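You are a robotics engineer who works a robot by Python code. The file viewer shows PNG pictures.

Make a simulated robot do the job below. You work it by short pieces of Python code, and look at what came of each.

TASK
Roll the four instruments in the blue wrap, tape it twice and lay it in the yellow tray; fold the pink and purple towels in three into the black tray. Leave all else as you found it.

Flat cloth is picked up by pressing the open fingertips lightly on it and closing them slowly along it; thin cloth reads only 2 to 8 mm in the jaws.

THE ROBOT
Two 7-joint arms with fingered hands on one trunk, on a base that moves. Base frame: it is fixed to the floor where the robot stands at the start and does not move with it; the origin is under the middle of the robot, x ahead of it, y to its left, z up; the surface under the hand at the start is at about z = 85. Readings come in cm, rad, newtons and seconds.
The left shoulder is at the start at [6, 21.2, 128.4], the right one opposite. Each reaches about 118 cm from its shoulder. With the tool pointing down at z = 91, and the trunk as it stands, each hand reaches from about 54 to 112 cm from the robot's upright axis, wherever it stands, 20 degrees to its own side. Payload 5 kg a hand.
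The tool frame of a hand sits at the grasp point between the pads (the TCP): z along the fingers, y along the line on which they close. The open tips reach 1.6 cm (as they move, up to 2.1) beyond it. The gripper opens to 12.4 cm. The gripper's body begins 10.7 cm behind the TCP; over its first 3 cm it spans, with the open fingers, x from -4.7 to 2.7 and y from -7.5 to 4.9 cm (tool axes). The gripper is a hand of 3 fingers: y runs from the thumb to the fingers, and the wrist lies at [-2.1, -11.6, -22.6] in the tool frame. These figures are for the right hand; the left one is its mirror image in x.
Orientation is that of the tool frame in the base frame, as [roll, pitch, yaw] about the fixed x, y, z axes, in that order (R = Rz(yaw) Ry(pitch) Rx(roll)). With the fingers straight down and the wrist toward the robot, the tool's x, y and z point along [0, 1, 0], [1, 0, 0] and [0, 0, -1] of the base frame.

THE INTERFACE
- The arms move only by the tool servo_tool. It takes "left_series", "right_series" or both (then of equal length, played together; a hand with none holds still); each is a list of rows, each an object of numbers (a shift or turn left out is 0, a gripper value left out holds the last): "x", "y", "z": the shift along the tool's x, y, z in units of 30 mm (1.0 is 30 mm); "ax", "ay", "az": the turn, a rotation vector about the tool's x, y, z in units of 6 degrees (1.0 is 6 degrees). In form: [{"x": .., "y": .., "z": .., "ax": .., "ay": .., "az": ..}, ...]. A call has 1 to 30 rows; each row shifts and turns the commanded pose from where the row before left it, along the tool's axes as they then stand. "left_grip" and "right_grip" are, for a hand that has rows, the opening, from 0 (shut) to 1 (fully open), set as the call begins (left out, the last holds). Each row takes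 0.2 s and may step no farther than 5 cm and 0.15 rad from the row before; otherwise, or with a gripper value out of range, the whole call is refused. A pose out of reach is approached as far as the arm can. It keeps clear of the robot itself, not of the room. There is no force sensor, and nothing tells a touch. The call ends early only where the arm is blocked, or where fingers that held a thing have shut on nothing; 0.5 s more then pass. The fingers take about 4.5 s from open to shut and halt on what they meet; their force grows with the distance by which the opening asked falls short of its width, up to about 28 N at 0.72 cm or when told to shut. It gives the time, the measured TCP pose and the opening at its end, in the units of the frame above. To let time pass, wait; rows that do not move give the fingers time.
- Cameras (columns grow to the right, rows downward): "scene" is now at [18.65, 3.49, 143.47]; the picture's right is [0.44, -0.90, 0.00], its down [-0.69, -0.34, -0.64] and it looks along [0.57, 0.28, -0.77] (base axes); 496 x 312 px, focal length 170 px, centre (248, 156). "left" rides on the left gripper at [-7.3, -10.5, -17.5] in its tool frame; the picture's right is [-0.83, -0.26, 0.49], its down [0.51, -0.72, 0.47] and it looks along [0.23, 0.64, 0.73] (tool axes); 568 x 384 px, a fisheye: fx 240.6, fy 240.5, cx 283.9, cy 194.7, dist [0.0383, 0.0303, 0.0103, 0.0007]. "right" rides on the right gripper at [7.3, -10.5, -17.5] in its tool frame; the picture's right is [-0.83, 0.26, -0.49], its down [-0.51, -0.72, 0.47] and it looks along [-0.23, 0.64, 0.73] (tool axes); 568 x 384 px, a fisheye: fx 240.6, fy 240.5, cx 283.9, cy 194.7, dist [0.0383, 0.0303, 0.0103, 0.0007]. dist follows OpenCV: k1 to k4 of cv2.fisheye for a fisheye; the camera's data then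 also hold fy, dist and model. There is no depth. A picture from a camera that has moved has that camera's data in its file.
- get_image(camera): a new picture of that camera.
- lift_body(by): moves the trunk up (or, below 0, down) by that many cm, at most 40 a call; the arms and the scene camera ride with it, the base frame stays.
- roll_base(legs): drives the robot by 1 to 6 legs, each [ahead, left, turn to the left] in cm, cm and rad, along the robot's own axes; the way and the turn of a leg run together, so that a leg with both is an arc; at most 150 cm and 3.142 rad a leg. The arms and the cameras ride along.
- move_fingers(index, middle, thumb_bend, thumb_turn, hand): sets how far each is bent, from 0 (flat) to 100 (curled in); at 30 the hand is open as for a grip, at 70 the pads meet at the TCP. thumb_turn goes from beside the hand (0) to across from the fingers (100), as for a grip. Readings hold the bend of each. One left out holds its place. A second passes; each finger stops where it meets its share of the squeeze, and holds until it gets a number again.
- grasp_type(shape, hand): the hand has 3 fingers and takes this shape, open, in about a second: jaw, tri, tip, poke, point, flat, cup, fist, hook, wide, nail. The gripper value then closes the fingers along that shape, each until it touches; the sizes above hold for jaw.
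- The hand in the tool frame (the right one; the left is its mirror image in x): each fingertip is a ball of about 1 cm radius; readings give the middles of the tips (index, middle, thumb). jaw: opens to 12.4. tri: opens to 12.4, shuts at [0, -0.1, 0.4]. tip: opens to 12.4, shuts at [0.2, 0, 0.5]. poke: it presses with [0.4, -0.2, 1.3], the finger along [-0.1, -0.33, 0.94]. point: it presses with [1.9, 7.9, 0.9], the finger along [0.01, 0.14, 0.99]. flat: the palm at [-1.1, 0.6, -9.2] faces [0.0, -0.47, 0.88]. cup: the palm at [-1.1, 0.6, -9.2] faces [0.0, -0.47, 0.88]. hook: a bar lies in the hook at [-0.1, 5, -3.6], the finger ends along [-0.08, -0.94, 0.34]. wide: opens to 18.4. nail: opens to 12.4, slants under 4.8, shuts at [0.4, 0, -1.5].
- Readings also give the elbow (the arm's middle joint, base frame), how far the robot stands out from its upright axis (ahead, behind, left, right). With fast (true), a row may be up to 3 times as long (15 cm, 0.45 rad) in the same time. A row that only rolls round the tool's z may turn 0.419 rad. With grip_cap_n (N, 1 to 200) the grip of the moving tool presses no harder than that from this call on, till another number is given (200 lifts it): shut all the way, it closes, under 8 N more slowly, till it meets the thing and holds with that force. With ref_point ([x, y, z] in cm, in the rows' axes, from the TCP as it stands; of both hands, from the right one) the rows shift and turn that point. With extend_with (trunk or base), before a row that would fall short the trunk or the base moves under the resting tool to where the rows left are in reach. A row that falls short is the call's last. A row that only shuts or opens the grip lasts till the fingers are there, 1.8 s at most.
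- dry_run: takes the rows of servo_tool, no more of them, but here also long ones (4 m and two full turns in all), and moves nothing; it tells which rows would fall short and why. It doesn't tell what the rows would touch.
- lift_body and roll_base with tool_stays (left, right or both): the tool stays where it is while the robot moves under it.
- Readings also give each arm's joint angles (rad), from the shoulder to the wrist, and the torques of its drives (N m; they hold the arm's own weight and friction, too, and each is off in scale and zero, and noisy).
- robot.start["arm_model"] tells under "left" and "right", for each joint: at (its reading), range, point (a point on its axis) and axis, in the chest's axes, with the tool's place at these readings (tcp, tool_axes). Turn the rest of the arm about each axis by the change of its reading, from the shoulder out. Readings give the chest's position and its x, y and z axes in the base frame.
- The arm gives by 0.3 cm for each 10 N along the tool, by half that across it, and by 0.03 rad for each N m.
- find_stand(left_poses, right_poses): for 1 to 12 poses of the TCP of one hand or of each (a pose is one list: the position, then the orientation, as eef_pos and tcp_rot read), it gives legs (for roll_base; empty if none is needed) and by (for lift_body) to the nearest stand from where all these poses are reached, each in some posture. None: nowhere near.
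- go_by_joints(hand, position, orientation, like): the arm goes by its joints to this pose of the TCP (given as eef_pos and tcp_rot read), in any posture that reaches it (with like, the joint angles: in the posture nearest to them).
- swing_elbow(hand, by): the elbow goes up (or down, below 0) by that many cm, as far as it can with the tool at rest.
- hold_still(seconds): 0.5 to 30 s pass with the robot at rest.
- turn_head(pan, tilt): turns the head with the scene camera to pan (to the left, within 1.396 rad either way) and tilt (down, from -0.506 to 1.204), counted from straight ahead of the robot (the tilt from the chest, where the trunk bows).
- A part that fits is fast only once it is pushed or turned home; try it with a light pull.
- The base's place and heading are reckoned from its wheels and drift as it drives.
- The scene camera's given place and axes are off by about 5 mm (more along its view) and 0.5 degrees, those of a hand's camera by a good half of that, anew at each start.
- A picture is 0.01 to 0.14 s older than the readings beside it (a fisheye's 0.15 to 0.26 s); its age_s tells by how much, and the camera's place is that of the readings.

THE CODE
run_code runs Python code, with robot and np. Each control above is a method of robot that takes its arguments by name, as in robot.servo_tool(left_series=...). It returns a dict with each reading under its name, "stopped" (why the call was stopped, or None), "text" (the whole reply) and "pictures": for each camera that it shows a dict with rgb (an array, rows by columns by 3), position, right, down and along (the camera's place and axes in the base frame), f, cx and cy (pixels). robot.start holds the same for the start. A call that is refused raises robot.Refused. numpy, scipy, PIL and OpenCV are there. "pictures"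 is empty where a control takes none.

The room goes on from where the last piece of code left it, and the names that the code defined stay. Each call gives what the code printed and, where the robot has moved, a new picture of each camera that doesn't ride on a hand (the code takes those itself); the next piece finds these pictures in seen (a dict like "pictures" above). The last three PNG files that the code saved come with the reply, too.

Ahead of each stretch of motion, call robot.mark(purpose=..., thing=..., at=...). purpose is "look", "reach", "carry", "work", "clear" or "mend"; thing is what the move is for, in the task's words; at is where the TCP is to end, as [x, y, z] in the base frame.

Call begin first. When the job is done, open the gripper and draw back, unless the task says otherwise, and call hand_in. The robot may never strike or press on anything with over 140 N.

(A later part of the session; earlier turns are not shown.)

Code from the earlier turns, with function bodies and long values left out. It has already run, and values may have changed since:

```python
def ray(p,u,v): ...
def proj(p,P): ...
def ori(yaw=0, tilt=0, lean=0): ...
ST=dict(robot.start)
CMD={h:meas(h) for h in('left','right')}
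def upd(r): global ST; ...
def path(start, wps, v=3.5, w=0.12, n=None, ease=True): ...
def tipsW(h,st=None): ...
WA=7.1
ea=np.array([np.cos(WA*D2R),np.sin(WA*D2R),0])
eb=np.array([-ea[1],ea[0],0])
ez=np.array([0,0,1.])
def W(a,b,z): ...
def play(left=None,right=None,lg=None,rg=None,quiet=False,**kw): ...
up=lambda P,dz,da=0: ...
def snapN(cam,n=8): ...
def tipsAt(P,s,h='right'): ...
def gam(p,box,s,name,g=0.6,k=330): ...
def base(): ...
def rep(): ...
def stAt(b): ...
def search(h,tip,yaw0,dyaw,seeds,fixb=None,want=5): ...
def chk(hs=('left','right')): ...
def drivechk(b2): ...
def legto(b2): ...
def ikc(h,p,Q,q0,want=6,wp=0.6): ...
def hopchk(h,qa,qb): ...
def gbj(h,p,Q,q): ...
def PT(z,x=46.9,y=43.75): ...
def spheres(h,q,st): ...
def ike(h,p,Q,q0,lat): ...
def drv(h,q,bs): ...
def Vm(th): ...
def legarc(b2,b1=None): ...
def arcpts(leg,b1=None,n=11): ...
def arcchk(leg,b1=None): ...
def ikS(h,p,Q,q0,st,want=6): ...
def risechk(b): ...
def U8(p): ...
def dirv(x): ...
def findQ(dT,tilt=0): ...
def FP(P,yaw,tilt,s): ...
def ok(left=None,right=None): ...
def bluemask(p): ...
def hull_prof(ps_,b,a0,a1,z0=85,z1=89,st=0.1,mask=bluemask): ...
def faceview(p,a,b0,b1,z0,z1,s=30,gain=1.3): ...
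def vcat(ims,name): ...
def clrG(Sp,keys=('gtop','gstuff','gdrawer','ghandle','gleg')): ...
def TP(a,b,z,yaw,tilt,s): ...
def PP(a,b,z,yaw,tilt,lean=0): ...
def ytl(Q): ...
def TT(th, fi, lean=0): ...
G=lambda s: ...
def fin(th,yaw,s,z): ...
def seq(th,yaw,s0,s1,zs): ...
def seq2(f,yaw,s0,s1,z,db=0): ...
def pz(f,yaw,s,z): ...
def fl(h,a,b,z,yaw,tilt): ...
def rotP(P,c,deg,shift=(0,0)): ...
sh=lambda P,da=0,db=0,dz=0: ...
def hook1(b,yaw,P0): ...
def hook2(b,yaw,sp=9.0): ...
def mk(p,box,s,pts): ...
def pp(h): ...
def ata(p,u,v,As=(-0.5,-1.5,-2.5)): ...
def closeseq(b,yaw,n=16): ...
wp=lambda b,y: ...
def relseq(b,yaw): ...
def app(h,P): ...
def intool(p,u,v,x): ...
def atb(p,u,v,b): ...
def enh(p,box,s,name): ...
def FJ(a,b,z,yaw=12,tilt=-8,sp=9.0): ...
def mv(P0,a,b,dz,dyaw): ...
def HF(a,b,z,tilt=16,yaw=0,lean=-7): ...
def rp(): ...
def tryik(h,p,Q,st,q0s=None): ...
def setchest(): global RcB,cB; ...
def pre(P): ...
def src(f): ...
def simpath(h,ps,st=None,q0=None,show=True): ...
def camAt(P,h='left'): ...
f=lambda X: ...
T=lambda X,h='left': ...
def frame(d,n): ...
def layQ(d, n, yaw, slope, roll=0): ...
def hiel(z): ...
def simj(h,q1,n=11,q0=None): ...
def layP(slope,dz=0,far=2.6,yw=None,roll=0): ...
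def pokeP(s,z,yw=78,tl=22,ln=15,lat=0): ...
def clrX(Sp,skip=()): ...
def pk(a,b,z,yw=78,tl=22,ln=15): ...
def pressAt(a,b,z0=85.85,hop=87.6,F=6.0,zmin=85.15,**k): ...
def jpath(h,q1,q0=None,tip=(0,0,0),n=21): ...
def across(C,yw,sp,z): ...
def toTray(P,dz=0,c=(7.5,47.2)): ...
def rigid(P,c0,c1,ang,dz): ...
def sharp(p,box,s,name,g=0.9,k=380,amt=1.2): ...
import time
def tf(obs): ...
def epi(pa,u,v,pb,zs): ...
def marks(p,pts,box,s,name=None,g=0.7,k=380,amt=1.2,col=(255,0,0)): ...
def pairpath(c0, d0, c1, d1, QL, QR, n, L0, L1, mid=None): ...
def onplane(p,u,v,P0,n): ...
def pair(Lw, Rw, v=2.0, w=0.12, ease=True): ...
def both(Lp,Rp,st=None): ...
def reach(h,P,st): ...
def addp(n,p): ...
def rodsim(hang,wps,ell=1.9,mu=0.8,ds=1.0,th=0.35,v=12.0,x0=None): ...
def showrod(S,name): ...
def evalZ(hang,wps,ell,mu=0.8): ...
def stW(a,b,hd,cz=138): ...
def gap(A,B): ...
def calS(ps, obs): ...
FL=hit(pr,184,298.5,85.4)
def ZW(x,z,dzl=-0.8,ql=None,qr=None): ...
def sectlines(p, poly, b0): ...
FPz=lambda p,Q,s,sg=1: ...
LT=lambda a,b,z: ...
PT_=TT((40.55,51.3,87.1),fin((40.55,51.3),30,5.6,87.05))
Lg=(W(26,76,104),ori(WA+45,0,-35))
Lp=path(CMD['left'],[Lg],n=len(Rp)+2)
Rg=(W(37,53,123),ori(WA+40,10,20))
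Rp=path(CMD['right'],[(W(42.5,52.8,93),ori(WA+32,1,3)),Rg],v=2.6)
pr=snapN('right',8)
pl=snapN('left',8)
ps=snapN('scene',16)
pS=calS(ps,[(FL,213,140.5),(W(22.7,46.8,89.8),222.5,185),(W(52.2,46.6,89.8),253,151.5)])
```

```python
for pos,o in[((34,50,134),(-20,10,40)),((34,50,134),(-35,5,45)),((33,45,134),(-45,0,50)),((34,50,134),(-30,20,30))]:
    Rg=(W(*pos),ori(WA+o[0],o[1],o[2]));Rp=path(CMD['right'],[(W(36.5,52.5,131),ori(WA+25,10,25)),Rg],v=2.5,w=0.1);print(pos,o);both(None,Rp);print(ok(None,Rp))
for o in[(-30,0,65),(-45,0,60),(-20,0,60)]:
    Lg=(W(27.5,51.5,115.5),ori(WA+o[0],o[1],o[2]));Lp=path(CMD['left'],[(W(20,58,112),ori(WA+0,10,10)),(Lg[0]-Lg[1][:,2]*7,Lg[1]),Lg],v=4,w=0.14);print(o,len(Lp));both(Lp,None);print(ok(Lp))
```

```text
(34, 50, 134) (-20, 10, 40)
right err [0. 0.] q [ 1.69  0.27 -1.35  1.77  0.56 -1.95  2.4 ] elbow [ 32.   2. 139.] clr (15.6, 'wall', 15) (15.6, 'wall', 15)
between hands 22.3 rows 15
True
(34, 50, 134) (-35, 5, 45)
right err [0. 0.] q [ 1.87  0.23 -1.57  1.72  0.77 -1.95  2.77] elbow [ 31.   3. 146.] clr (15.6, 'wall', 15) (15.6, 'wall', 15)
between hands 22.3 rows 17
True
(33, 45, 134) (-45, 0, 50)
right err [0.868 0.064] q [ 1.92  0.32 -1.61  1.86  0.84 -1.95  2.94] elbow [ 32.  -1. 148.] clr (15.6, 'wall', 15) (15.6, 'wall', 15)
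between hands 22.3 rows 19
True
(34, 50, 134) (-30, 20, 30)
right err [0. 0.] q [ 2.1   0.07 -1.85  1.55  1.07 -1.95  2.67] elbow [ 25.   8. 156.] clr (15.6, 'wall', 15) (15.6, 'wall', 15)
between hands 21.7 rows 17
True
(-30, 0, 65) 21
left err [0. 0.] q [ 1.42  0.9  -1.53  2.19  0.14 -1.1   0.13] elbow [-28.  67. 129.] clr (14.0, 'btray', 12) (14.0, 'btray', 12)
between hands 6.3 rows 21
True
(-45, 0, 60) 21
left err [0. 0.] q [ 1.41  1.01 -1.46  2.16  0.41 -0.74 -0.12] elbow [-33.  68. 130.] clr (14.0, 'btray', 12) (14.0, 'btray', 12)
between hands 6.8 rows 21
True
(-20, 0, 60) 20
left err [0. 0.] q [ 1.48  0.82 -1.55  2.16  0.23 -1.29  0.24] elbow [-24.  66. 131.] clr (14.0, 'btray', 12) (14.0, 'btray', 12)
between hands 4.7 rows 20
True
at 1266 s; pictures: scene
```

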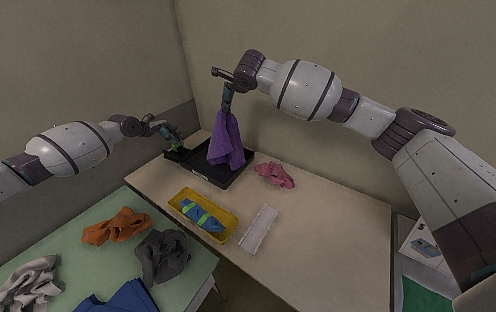

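```python
Rg=(W(35,51,134),ori(WA-17,2,38));Lg=(W(16,50,117),ori(WA-25,0,55))
Lp,Rp=pair([(W(20,66,110),ori(WA+20,3,-5)),Lg],[(W(36.5,52.5,131.5),ori(WA+25,8,24)),Rg],v=2.6,w=0.11);both(Lp,Rp)
robot.mark(purpose='mend',thing='purple towel',at=[float(x) for x in Lg[0]])
if ok(Lp,Rp):
    r=play(Lp,Rp);time.sleep(2.6)
    pr=snapN('right',3);pl=snapN('left',3);ps=snapN('scene',6)
    sharp(pr,(130,200,370,384),5,'a.png',0.7,440,1.5);gam(pl,(160,0,568,384),3,'b.png',0.7,380);sharp(ps,(175,65,285,190),9,'c.png',0.6,440)
```

```text
left err [0. 0.] q [ 1.44  1.07 -1.47  2.43  0.34 -1.23  0.2 ] elbow [-35.  68. 132.] clr (14.0, 'btray', 12) (14.0, 'btray', 12)
right err [0. 0.] q [ 1.6   0.29 -1.2   1.75  0.59 -1.84  2.22] elbow [ 33.   1. 135.] clr (15.5, 'wall', 15) (15.5, 'wall', 15)
between hands 12.6 rows 21
left t 1271.0 pos [ 60.43  45.72 117.16] err [-0.12  0.04  0.16] rot err [-0.2 -0.1  0.2] w 3.06 tips [[-0.91, 2.61, 0.55], [1.47, 2.68, 0.47], [0.01, -2.77, 0.41]] 
   q [1.44, 1.075, -1.468, 2.435, 0.346, -1.23, 0.202] tau [26.31, 4.26, 17.23, 2.8, -1.22, 0.2, 0.16] elbow [7.0, 56.71, 131.8] bend [59.0, 59.0, 60.0, 100.0]
right t 1271.0 pos [ 79.09  49.04 134.13] err [-0.16 -0.14  0.13] rot err [-0.1 -0.1  0. ] w 0.0 tips [[1.21, 0.13, 0.52], [-1.59, 0.54, 0.49], [-0.29, -1.08, 0.42]] 
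   q [1.607, 0.297, -1.208, 1.751, 0.593, -1.841, 2.225] tau [49.77, -0.49, 17.56, 1.41, -2.15, 0.24, 0.26] elbow [83.6, -1.02, 135.31] bend [70.0, 71.0, 70.0, 100.0]
at 1273 s; pictures: scene, a.png, b.png, c.png
```

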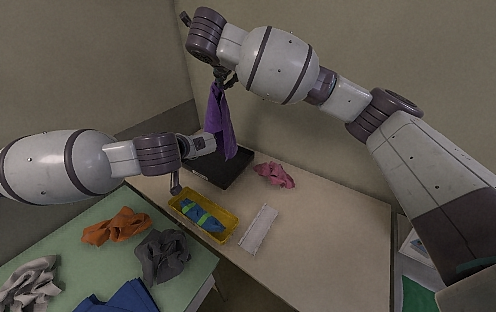

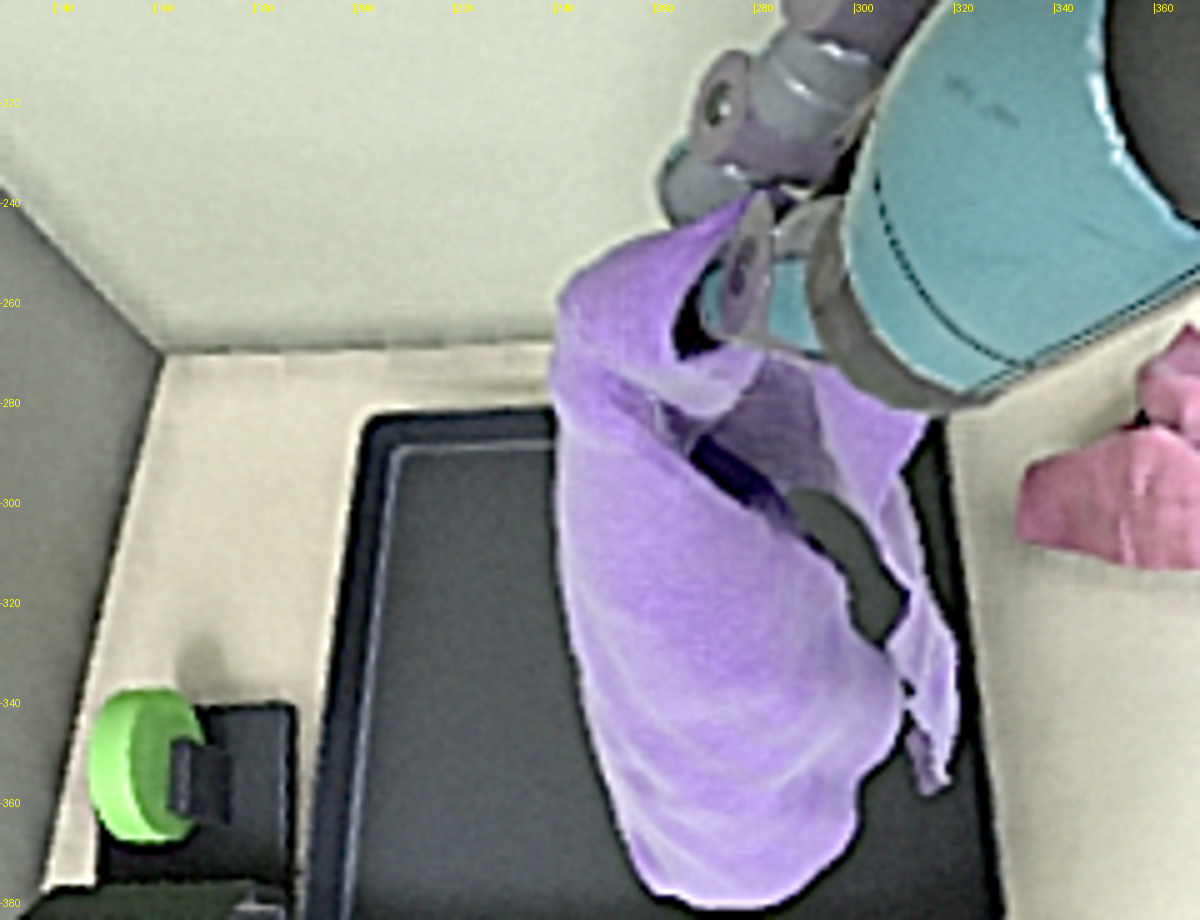

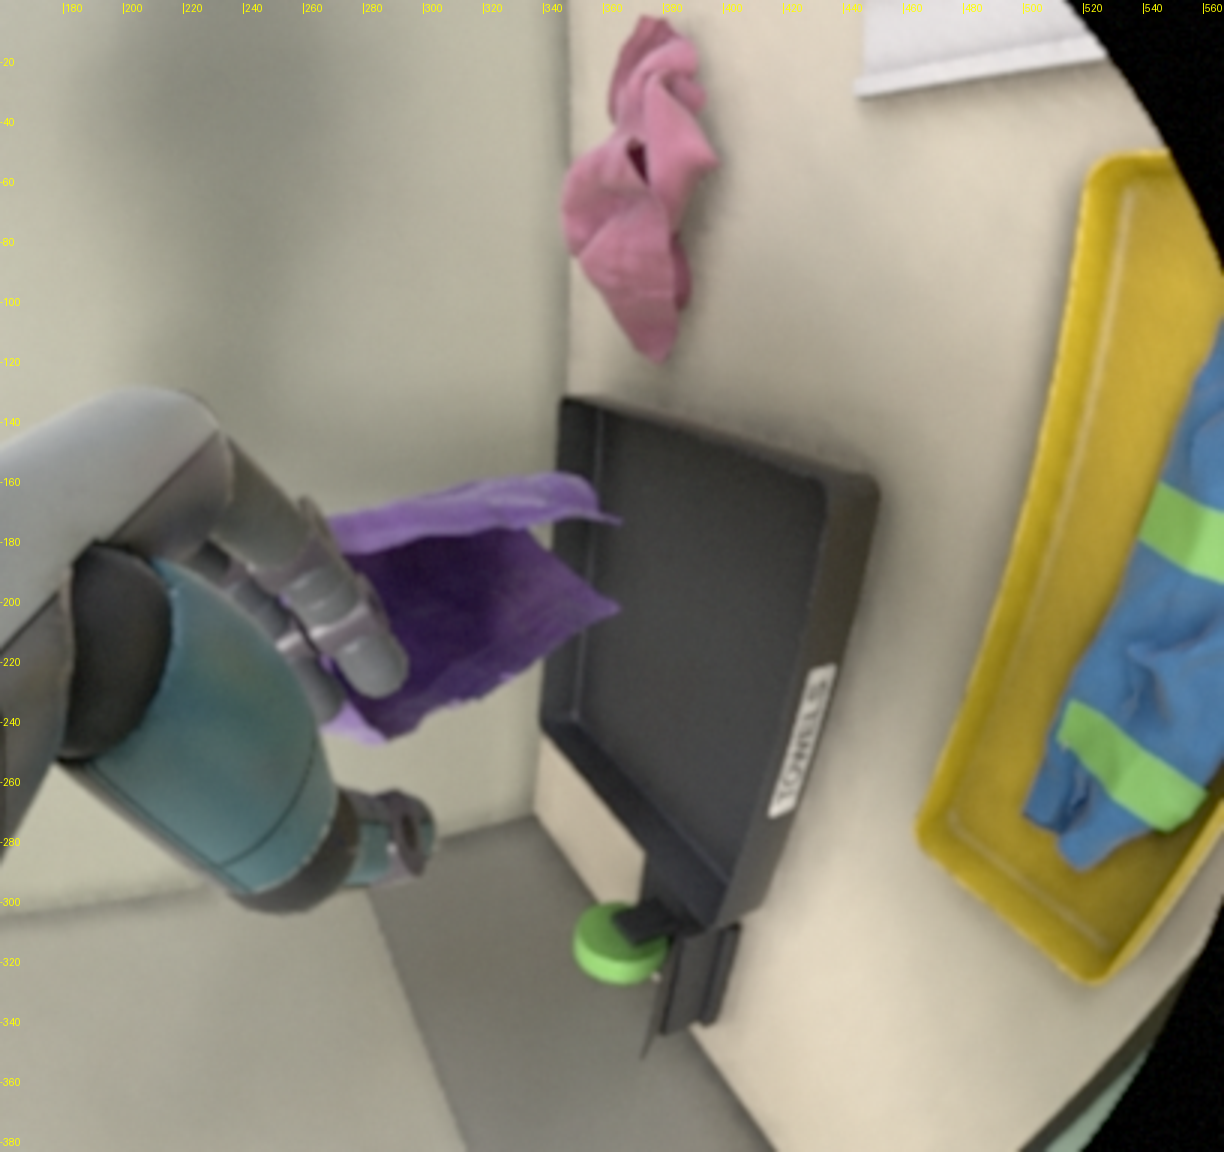

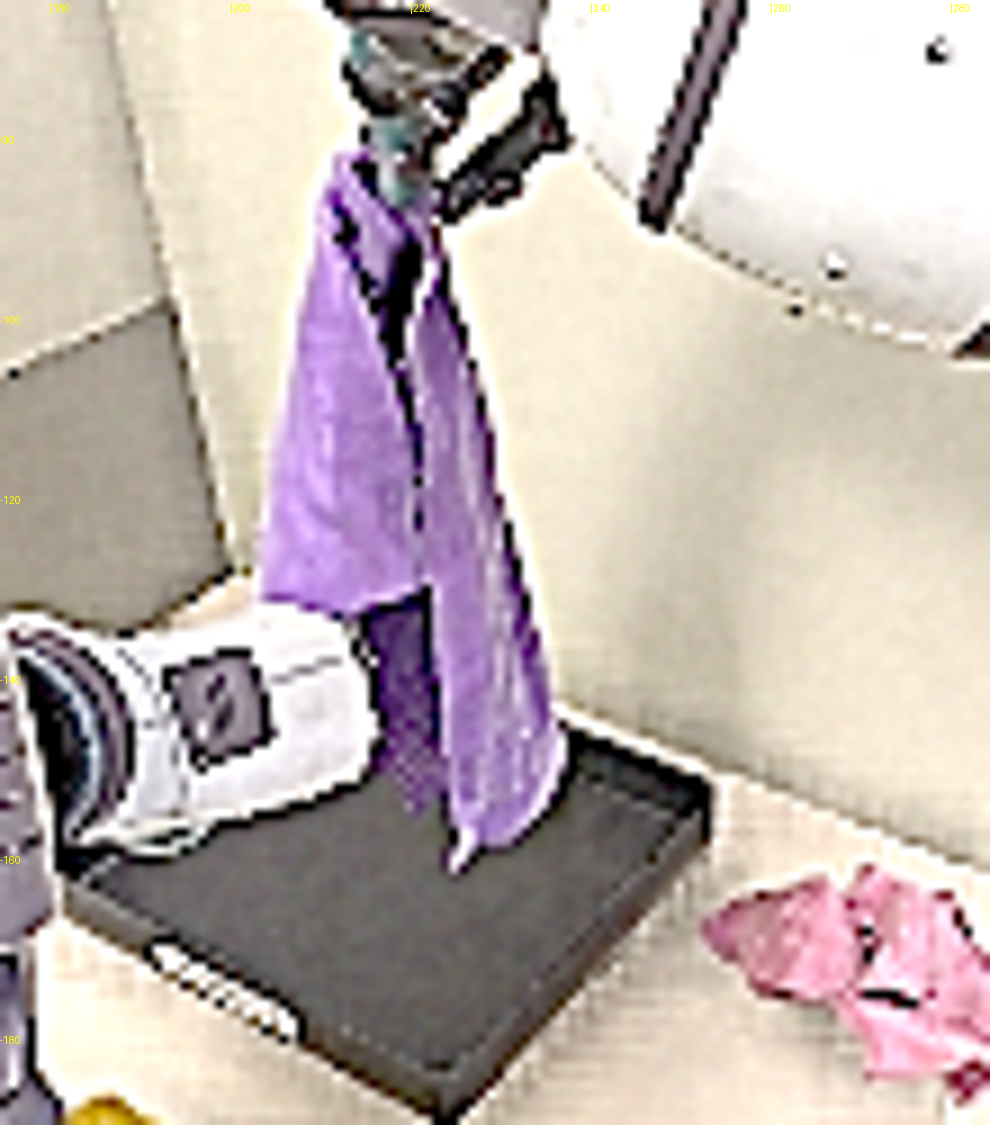

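```python
time.sleep(2)
pr=snapN('right',8);pl=snapN('left',8);ps=snapN('scene',16)
pS=calS(ps,[(W(22.7,46.8,89.8),222.5,185),(W(52.2,46.6,89.8),253,151.5),(W(22.6,79.4,89.8),179,161)])
sharp(pr,(235,255,335,384),9,'a.png',1.0,380,2.0);sharp(ps,(195,80,245,165),13,'b.png',0.8,480,1.0);sharp(pl,(230,140,380,260),7,'c.png',0.7,420,1.5)
print(proj(pS,tipsW('right')).round(1))
for uv in[(222,129),(213,132),(203.5,130),(220.5,120),(219,108),(222,135),(223,145),(225,161),(221,155)]:
    print(uv,[(proj(pr,X).round().tolist(),f(X).round().tolist()) for d in(68,72,76,80,84) for X in[pS['position']+ray(pS,*uv)*d]])
```

```text
[[220.   79.6]
 [224.9  85.6]
 [219.4  83.7]]
(222, 129) [([330.0, 348.0], [28.0, 47.0, 119.0]), ([311.0, 335.0], [30.0, 50.0, 117.0]), ([295.0, 324.0], [33.0, 52.0, 115.0]), ([281.0, 314.0], [35.0, 54.0, 112.0]), ([270.0, 305.0], [38.0, 56.0, 110.0])]
(213, 132) [([315.0, 372.0], [25.0, 50.0, 118.0]), ([296.0, 358.0], [27.0, 52.0, 116.0]), ([280.0, 346.0], [30.0, 54.0, 114.0]), ([266.0, 335.0], [32.0, 57.0, 112.0]), ([255.0, 325.0], [34.0, 59.0, 110.0])]
(203.5, 130) [([293.0, 390.0], [23.0, 52.0, 119.0]), ([273.0, 374.0], [25.0, 55.0, 117.0]), ([257.0, 360.0], [27.0, 58.0, 115.0]), ([244.0, 348.0], [30.0, 60.0, 113.0]), ([233.0, 338.0], [32.0, 63.0, 111.0])]
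(220.5, 120) [([319.0, 336.0], [29.0, 49.0, 122.0]), ([299.0, 322.0], [32.0, 51.0, 120.0]), ([282.0, 310.0], [34.0, 53.0, 118.0]), ([268.0, 299.0], [37.0, 56.0, 116.0]), ([257.0, 290.0], [39.0, 58.0, 114.0])]
(219, 108) [([305.0, 316.0], [31.0, 50.0, 126.0]), ([284.0, 301.0], [33.0, 52.0, 124.0]), ([266.0, 288.0], [36.0, 55.0, 122.0]), ([252.0, 277.0], [39.0, 57.0, 121.0]), ([240.0, 268.0], [41.0, 60.0, 119.0])]
(222, 135) [([335.0, 358.0], [27.0, 47.0, 117.0]), ([317.0, 345.0], [29.0, 49.0, 115.0]), ([301.0, 334.0], [31.0, 51.0, 112.0]), ([288.0, 324.0], [34.0, 53.0, 110.0]), ([276.0, 316.0], [36.0, 56.0, 108.0])]
(223, 145) [([346.0, 372.0], [25.0, 45.0, 114.0]), ([328.0, 360.0], [27.0, 47.0, 111.0]), ([313.0, 349.0], [29.0, 50.0, 109.0]), ([300.0, 340.0], [32.0, 52.0, 106.0]), ([289.0, 331.0], [34.0, 54.0, 104.0])]
(225, 161) [([363.0, 390.0], [22.0, 42.0, 109.0]), ([347.0, 380.0], [24.0, 44.0, 106.0]), ([332.0, 370.0], [26.0, 46.0, 103.0]), ([320.0, 361.0], [28.0, 48.0, 101.0]), ([309.0, 353.0], [30.0, 50.0, 98.0])]
(221, 155) [([351.0, 390.0], [22.0, 45.0, 111.0]), ([334.0, 378.0], [24.0, 47.0, 108.0]), ([319.0, 368.0], [26.0, 49.0, 106.0]), ([307.0, 359.0], [29.0, 51.0, 103.0]), ([296.0, 351.0], [31.0, 53.0, 100.0])]
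at 1273 s; pictures: a.png, b.png, c.png
```

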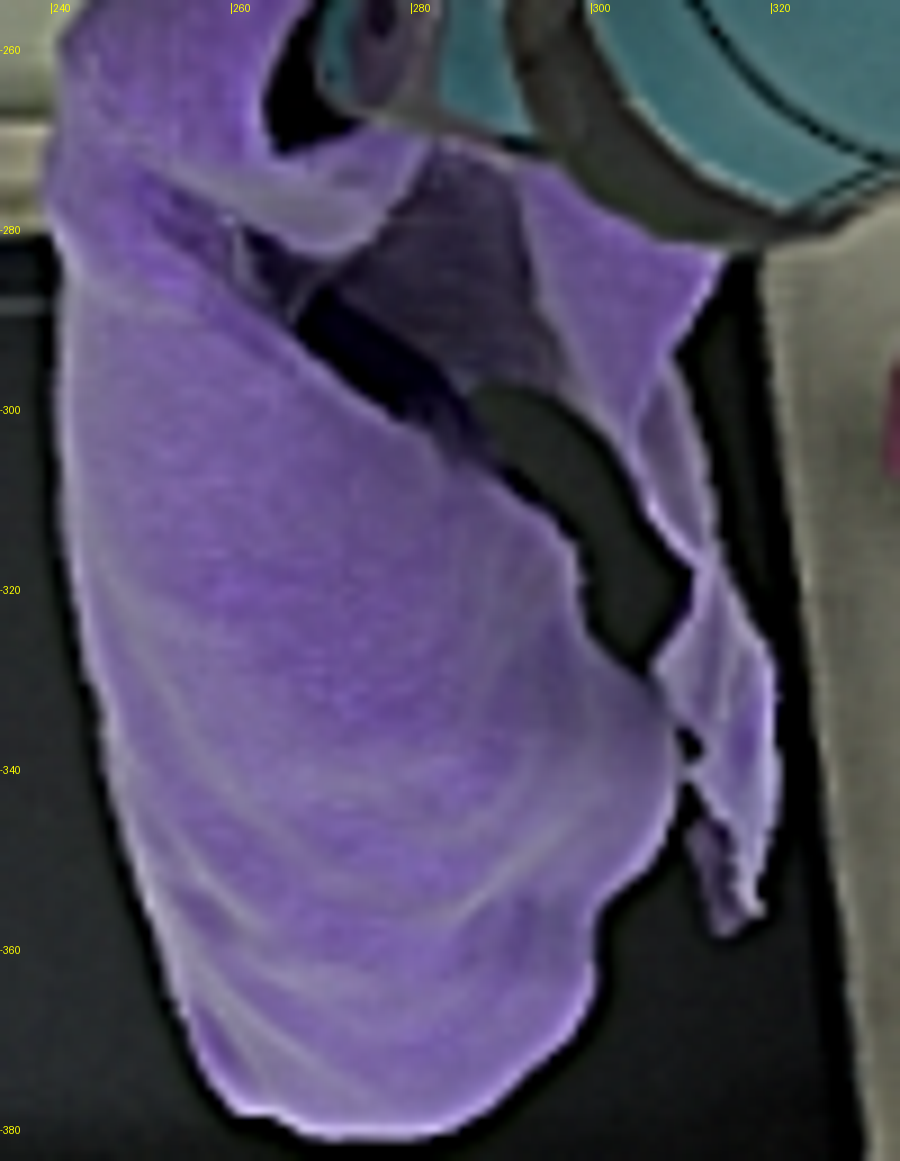

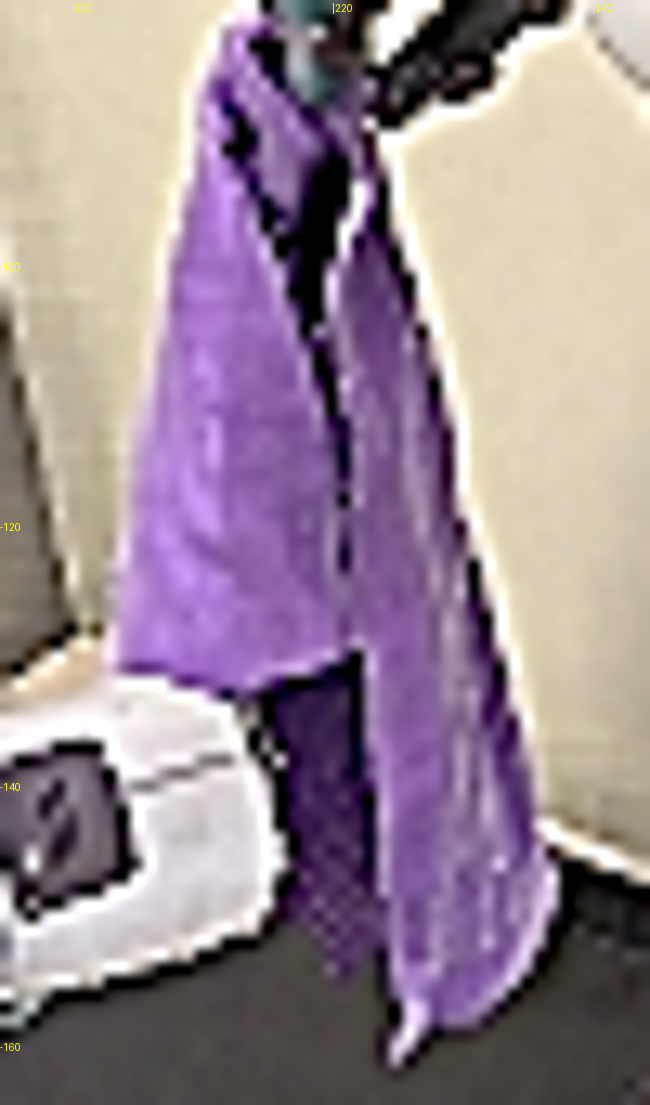

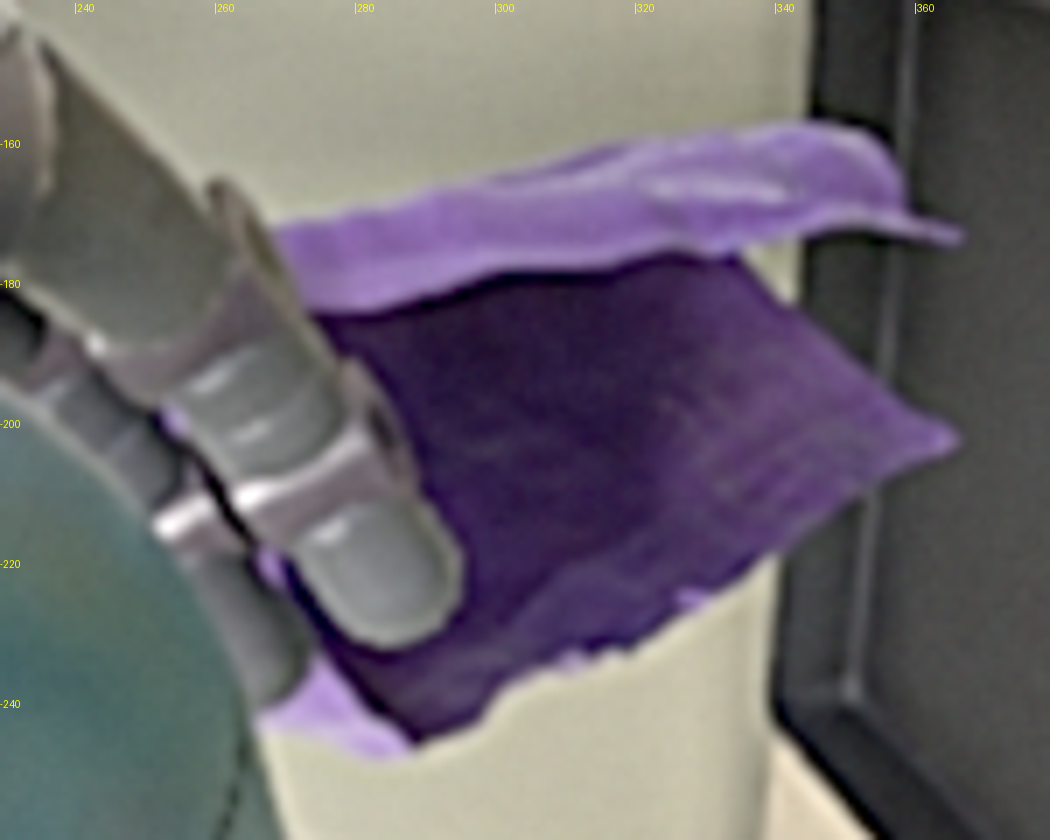

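```python
HA=[tf([(pl,367,173),(pS,225,161),(pr,315,358)]),tf([(pl,367,173),(pr,315,358)]),tf([(pl,352,169.5),(pr,319,356)]),tf([(pl,358,168),(pS,230,158)]),tf([(pl,345,157),(pS,237,148)]),tf([(pl,345,157),(pr,320.5,335)]),tf([(pl,330,175.5),(pS,224,152)]),tf([(pl,300,178),(pS,223,143)])]
tf([(pl,366,202),(pS,221,155)])
```

```text
[29.06 49.38 99.51] [0.14 0.09 0.06] dist from right tcp 35.1
[29.01 49.41 99.59] [0.09 0.09] dist from right tcp 35.1
[ 28.99  48.58 102.43] [0.04 0.04] dist from right tcp 32.3
[33.34 49.84 98.23] [0.35 0.35] dist from right tcp 35.9
[41.76 50.8  97.09] [0.79 0.79] dist from right tcp 37.7
[ 33.33  47.8  101.28] [0.02 0.02] dist from right tcp 33.0
[ 28.36  48.69 106.27] [0.31 0.31] dist from right tcp 28.7
[ 28.71  48.74 110.88] [0.12 0.12] dist from right tcp 24.1
[36.39 58.62 93.7 ] [0.24 0.24] dist from right tcp 41.2
at 1273 s; pictures: none, as the robot has not moved
```

```python
Qc=ori(WA-76,0,52);print((Qc.T@np.c_[ea,eb,ez]).round(2))
Pc=(W(31.0,48.6,101.9),Qc);Pp=(Pc[0]-Qc[:,2]*6,Qc)
for X in HA: print((Qc.T@(X-Pc[0])).round(1))
Lp=path(CMD['left'],[Pp],v=3.0);both(Lp+path(Pp,[Pc]),None)
robot.mark(purpose='mend',thing='purple towel',at=[float(x) for x in Pc[0]])
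if ok(Lp+path(Pp,[Pc])):
    r=play(Lp,None,lg=G(6.0))
    pl=snapN('left',6);pr=snapN('right',6);ps=snapN('scene',6)
    tp=[Pc[0]+Qc@np.array(t) for t in ST['left_fingertips']]+[Pc[0]]
    marks(pl,tp,(200,130,400,330),5,'a.png',0.8,400);marks(pr,tp,(250,290,370,384),8,'b.png',0.7,400)
```

```text
[[ 0.6   0.15  0.79]
 [ 0.24 -0.97  0.  ]
 [ 0.76  0.19 -0.62]]
[-2.9 -1.2  0.1]
[-2.9 -1.3  0.1]
[-0.8 -0.5 -1.9]
[-1.3 -0.6  4.3]
[ 3.   0.5 11.6]
[0.8 1.3 2. ]
[ 1.9 -0.7 -4.7]
[ 5.7 -0.7 -7.3]
left err [0. 0.] q [ 1.46  0.92 -1.71  1.81  1.89 -0.28 -1.72] elbow [-29.  67. 130.] clr (10.9, 'btray', 12) (10.9, 'btray', 12)
between hands 14.9 rows 13
left t 1275.9 pos [ 71.22  44.67 105.82] err [0.02 0.14 0.23] rot err [-0.3 -0.2  0.1] w 3.63 tips [[-0.89, 2.92, 0.57], [1.51, 3.05, 0.52], [0.02, -3.15, 0.47]] 
   q [2.066, 0.84, -2.452, 1.96, 1.08, 0.147, -0.66] tau [33.1, -7.0, 15.7, -1.35, -0.04, 1.2, 0.32] elbow [16.58, 56.5, 147.6] bend [57.0, 57.0, 58.0, 100.0]
at 1278 s; pictures: scene, a.png, b.png
```

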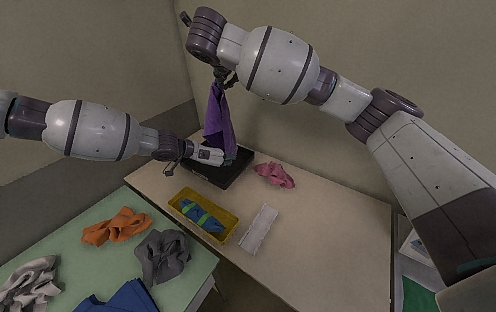

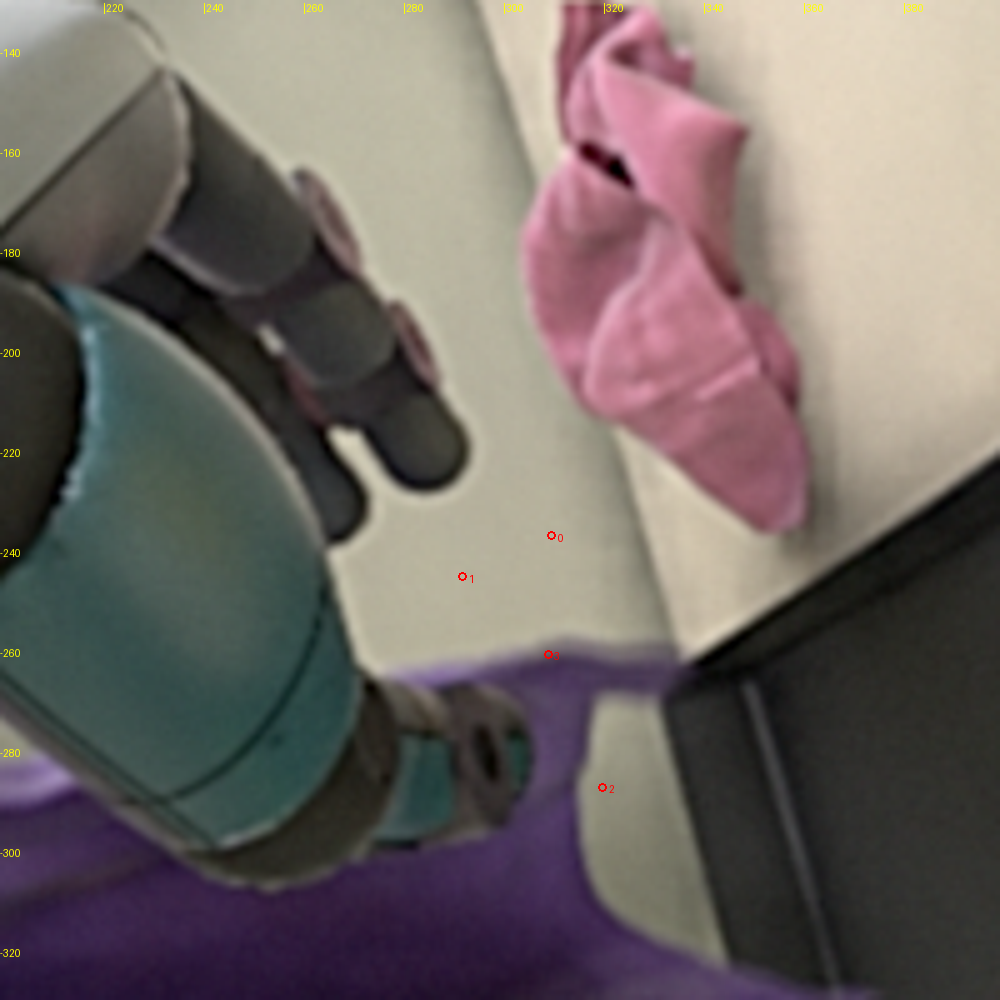

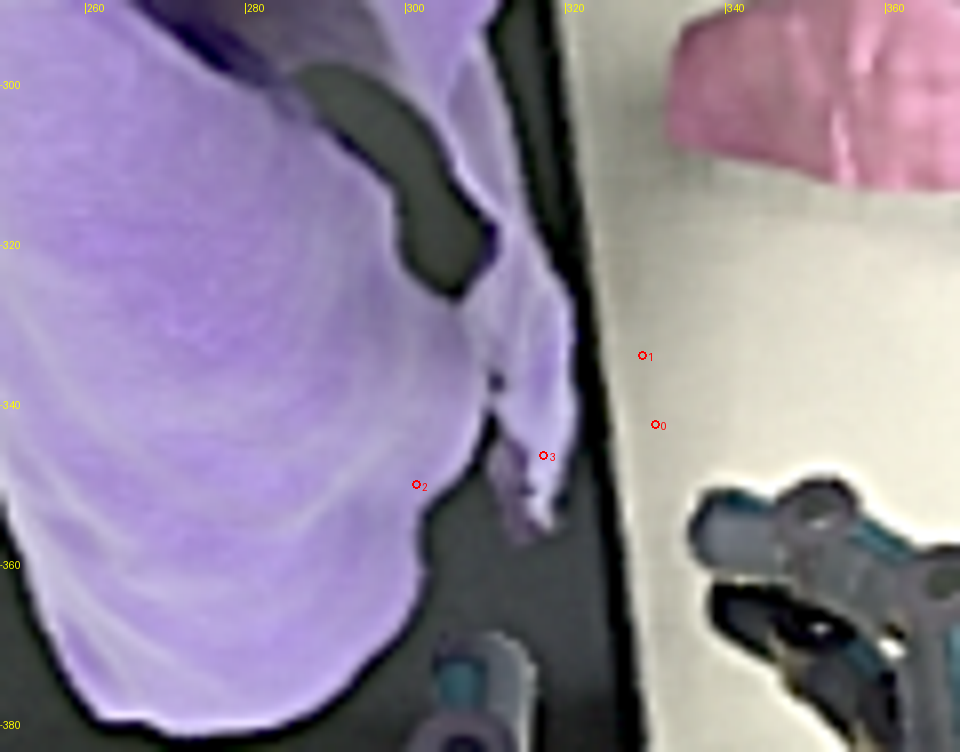

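```python
Pc2=(Pc[0]+Qc@np.array([-0.5,-0.3,0.3]),Qc)
Lp=path(CMD['left'],[Pc2],v=1.8)
if ok(Lp):
    r=play(Lp,None,quiet=True)
    r=play([Pc2]*9,None,lg=0.0,grip_cap_n=20)
    pl=snapN('left',6);pr=snapN('right',6)
    sharp(pl,(200,150,400,330),5,'a.png',0.7,420);sharp(pr,(250,290,370,384),8,'b.png',0.7,400)
```

```text
left t 1283.5 pos [ 75.37  46.54 101.45] err [-0.05  0.01  0.13] rot err [-0.1 -0.   0.1] w 0.0 tips [[-0.39, 0.5, 0.44], [1.51, 0.4, 0.43], [0.17, -1.15, 0.36]] 
   q [1.95, 0.75, -2.409, 1.805, 1.016, 0.199, -0.592] tau [37.21, -4.44, 15.77, -2.48, 0.15, 1.16, 0.32] elbow [21.48, 56.51, 144.6] bend [69.0, 71.0, 70.0, 100.0]
at 1284 s; pictures: scene, a.png, b.png
```

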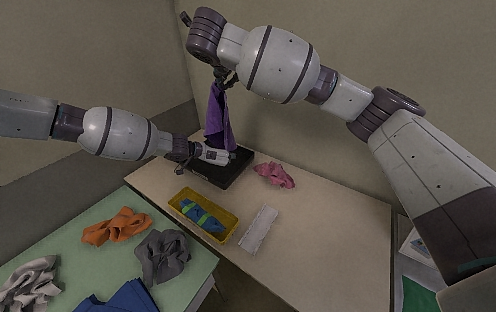

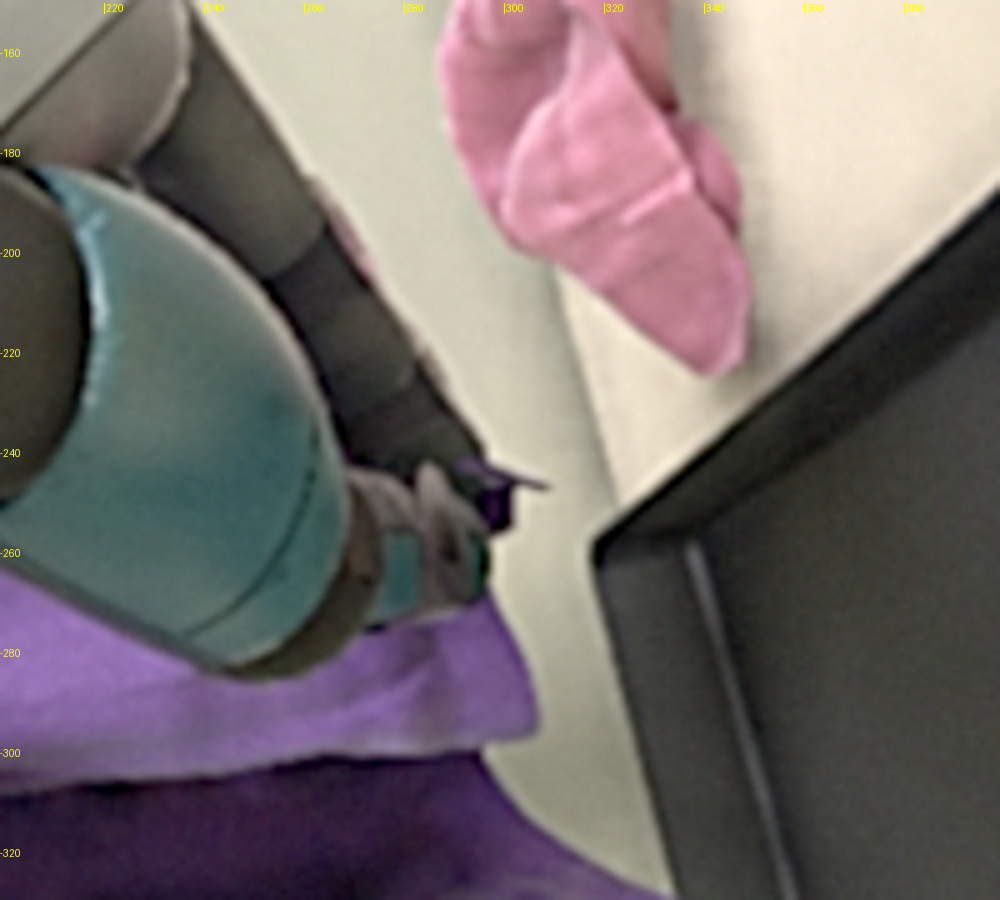

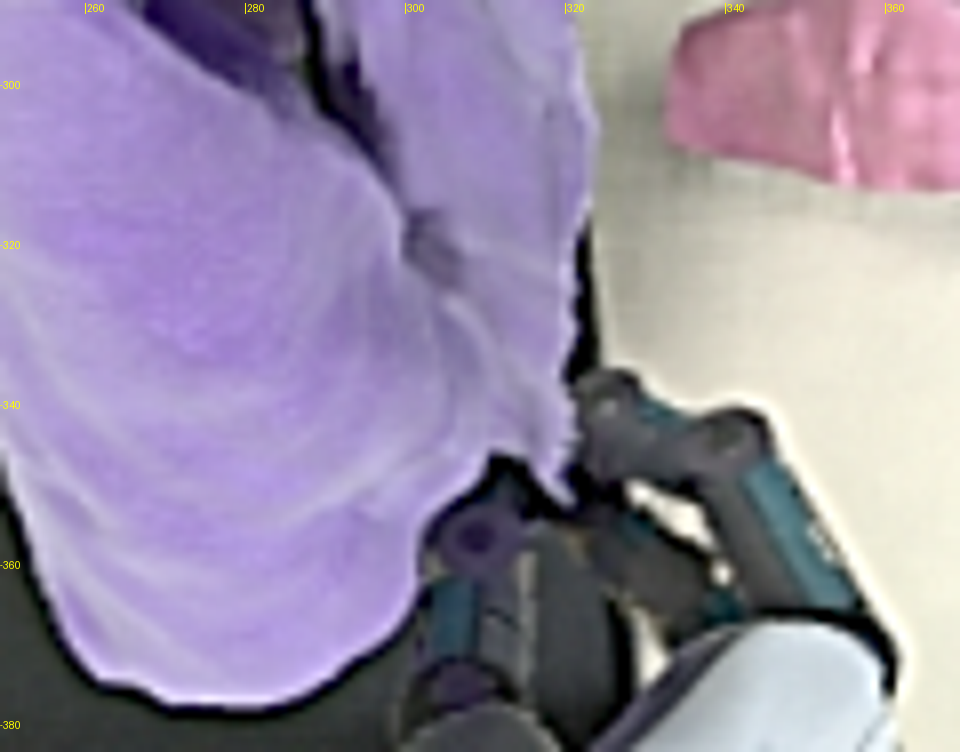

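```python
st,Bt=stW(-39.5,3,10,138);leg=legarc(Bt);print(leg);setchest()
print(sorted([clrX(spheres(h,np.array(ST[h+'_joint angles']),stAt(b))[0])+(h,i) for i,b in enumerate(arcpts(leg)) for h in('left','right')])[:3])
robot.mark(purpose='carry',thing='purple towel',at=[float(x) for x in W(30,25,118)])
r=upd(robot.roll_base(legs=[leg]));print(r['stopped']);rep();print(f(np.array([base()[0],base()[1],0])),np.degrees(base()[2])-WA,f(CMD['left'][0]),f(CMD['right'][0]),ytl(CMD['left'][1]),ytl(CMD['right'][1]))
l0,r0=CMD['left'][0],CMD['right'][0];L0=np.linalg.norm(r0-l0)
l1,r1=W(13,11,116.5),W(45,12,116.5);L1=np.linalg.norm(r1-l1);print(L0,L1)
Lp,Rp=pairpath((l0+r0)/2,(r0-l0)/L0,(l1+r1)/2,(r1-l1)/L1,(CMD['left'][1],ori(WA-65,0,20)),(CMD['right'][1],ori(WA-15,5,15)),15,L0,L1)
Le=(W(13,-13.5,88.3),ori(WA-50,0,10));Re=(W(45,-12.5,88.3),ori(WA-25,0,10))
both(Lp+path(Lp[-1],[Le],n=14),Rp+path(Rp[-1],[Re],n=14));print(ok(Lp+path(Lp[-1],[Le],n=14),Rp+path(Rp[-1],[Re],n=14)))
```

```text
[-14.591471566462888, 6.117342155388502, -0.3938220516489979]
[(10.5, 'btray', 12, 'left', 0), (10.5, 'btray', 12, 'left', 1), (10.7, 'btray', 12, 'left', 2)]
None
chest [ -1.8   0.  138.1] bow 6.9 out [78.0, 26.0, 62.0, 40.0] travel [-56.3, 0.1] base (11.74, -8.6, 0.314)
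   left tcp [ 76.4  22.6 101.4] elbow [ 30.  52. 145.] q [1.948, 0.75, -2.407, 1.805, 1.016, 0.197, -0.593]
   right tcp [ 80.9  23.6 134. ] elbow [ 66. -25. 136.] q [1.614, 0.302, -1.215, 1.752, 0.604, -1.833, 2.236]
[-39.56   2.65   0.  ] 10.390874767107851 [ 28.66  25.08 101.41] [ 33.23  25.38 134.04] (np.float64(-97.9), np.float64(0.1), np.float64(51.9)) (np.float64(-39.2), np.float64(1.8), np.float64(38.1))
32.94976479430467 32.015621187164236
left err [0. 0.] q [ 1.34  0.19 -1.81  1.83  0.55 -1.01  0.84] elbow [ -0.  37. 121.] clr (9.5, 'ntab', 13) (3.3, 'table', 12)
right err [0. 0.] q [ 1.22  0.79 -1.45  1.47  0.6  -1.08  1.62] elbow [  2. -43. 122.] clr (6.3, 'sign', 15) (3.3, 'table', 12)
between hands 7.3 rows 29
True
at 1288 s; pictures: scene
```

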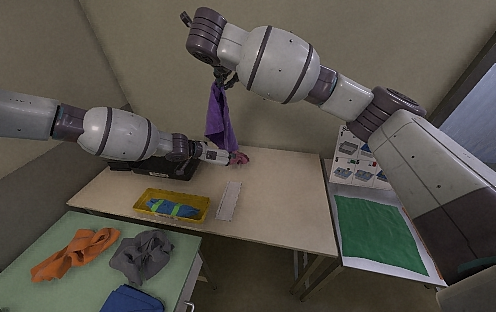

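```python
l1,r1=W(12.5,11,114),W(45,12,114);L1=np.linalg.norm(r1-l1)
Lp,Rp=pairpath((l0+r0)/2,(r0-l0)/L0,(l1+r1)/2,(r1-l1)/L1,(CMD['left'][1],ori(WA-65,0,20)),(CMD['right'][1],ori(WA-15,5,15)),16,L0,L1,mid=np.array([0,0,4.]))
robot.mark(purpose='work',thing='purple towel',at=[float(x) for x in l1])
if ok(Lp,Rp):
    r=play(Lp,Rp);time.sleep(1.5)
    pl=snapN('left',3);pr=snapN('right',3);ps=snapN('scene',6)
    gam(pl,(100,0,568,384),2,'a.png',0.7,340);gam(pr,(0,0,468,384),2,'b.png',0.7,340);sharp(ps,(200,90,340,250),6,'c.png')
```

```text
left t 1292.2 pos [ 62.42   6.55 113.96] err [ 0.18 -0.01 -0.04] rot err [ 0.2 -0.3 -0. ] w 0.0 tips [[-0.39, 0.5, 0.44], [1.53, 0.54, 0.47], [0.17, -1.15, 0.36]] 
   q [1.817, 0.768, -1.758, 2.262, 1.066, -0.874, 0.269] tau [31.86, -1.04, 16.84, 0.14, 0.52, 0.88, 0.38] elbow [31.0, 52.2, 141.68] bend [69.0, 71.0, 70.0, 100.0]
right t 1292.2 pos [ 94.3   11.8  113.91] err [-0.02 -0.05 -0.09] rot err [-0.   0.3  0.2] w 0.0 tips [[1.21, 0.13, 0.52], [-1.59, 0.54, 0.49], [-0.29, -1.08, 0.42]] 
   q [1.485, 0.525, -1.344, 1.555, 0.684, -1.377, 1.567] tau [51.22, 2.41, 20.49, 1.69, -3.13, 0.78, 0.27] elbow [65.32, -35.59, 129.69] bend [70.0, 71.0, 70.0, 100.0]
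at 1294 s; pictures: scene, a.png, b.png, c.png
```

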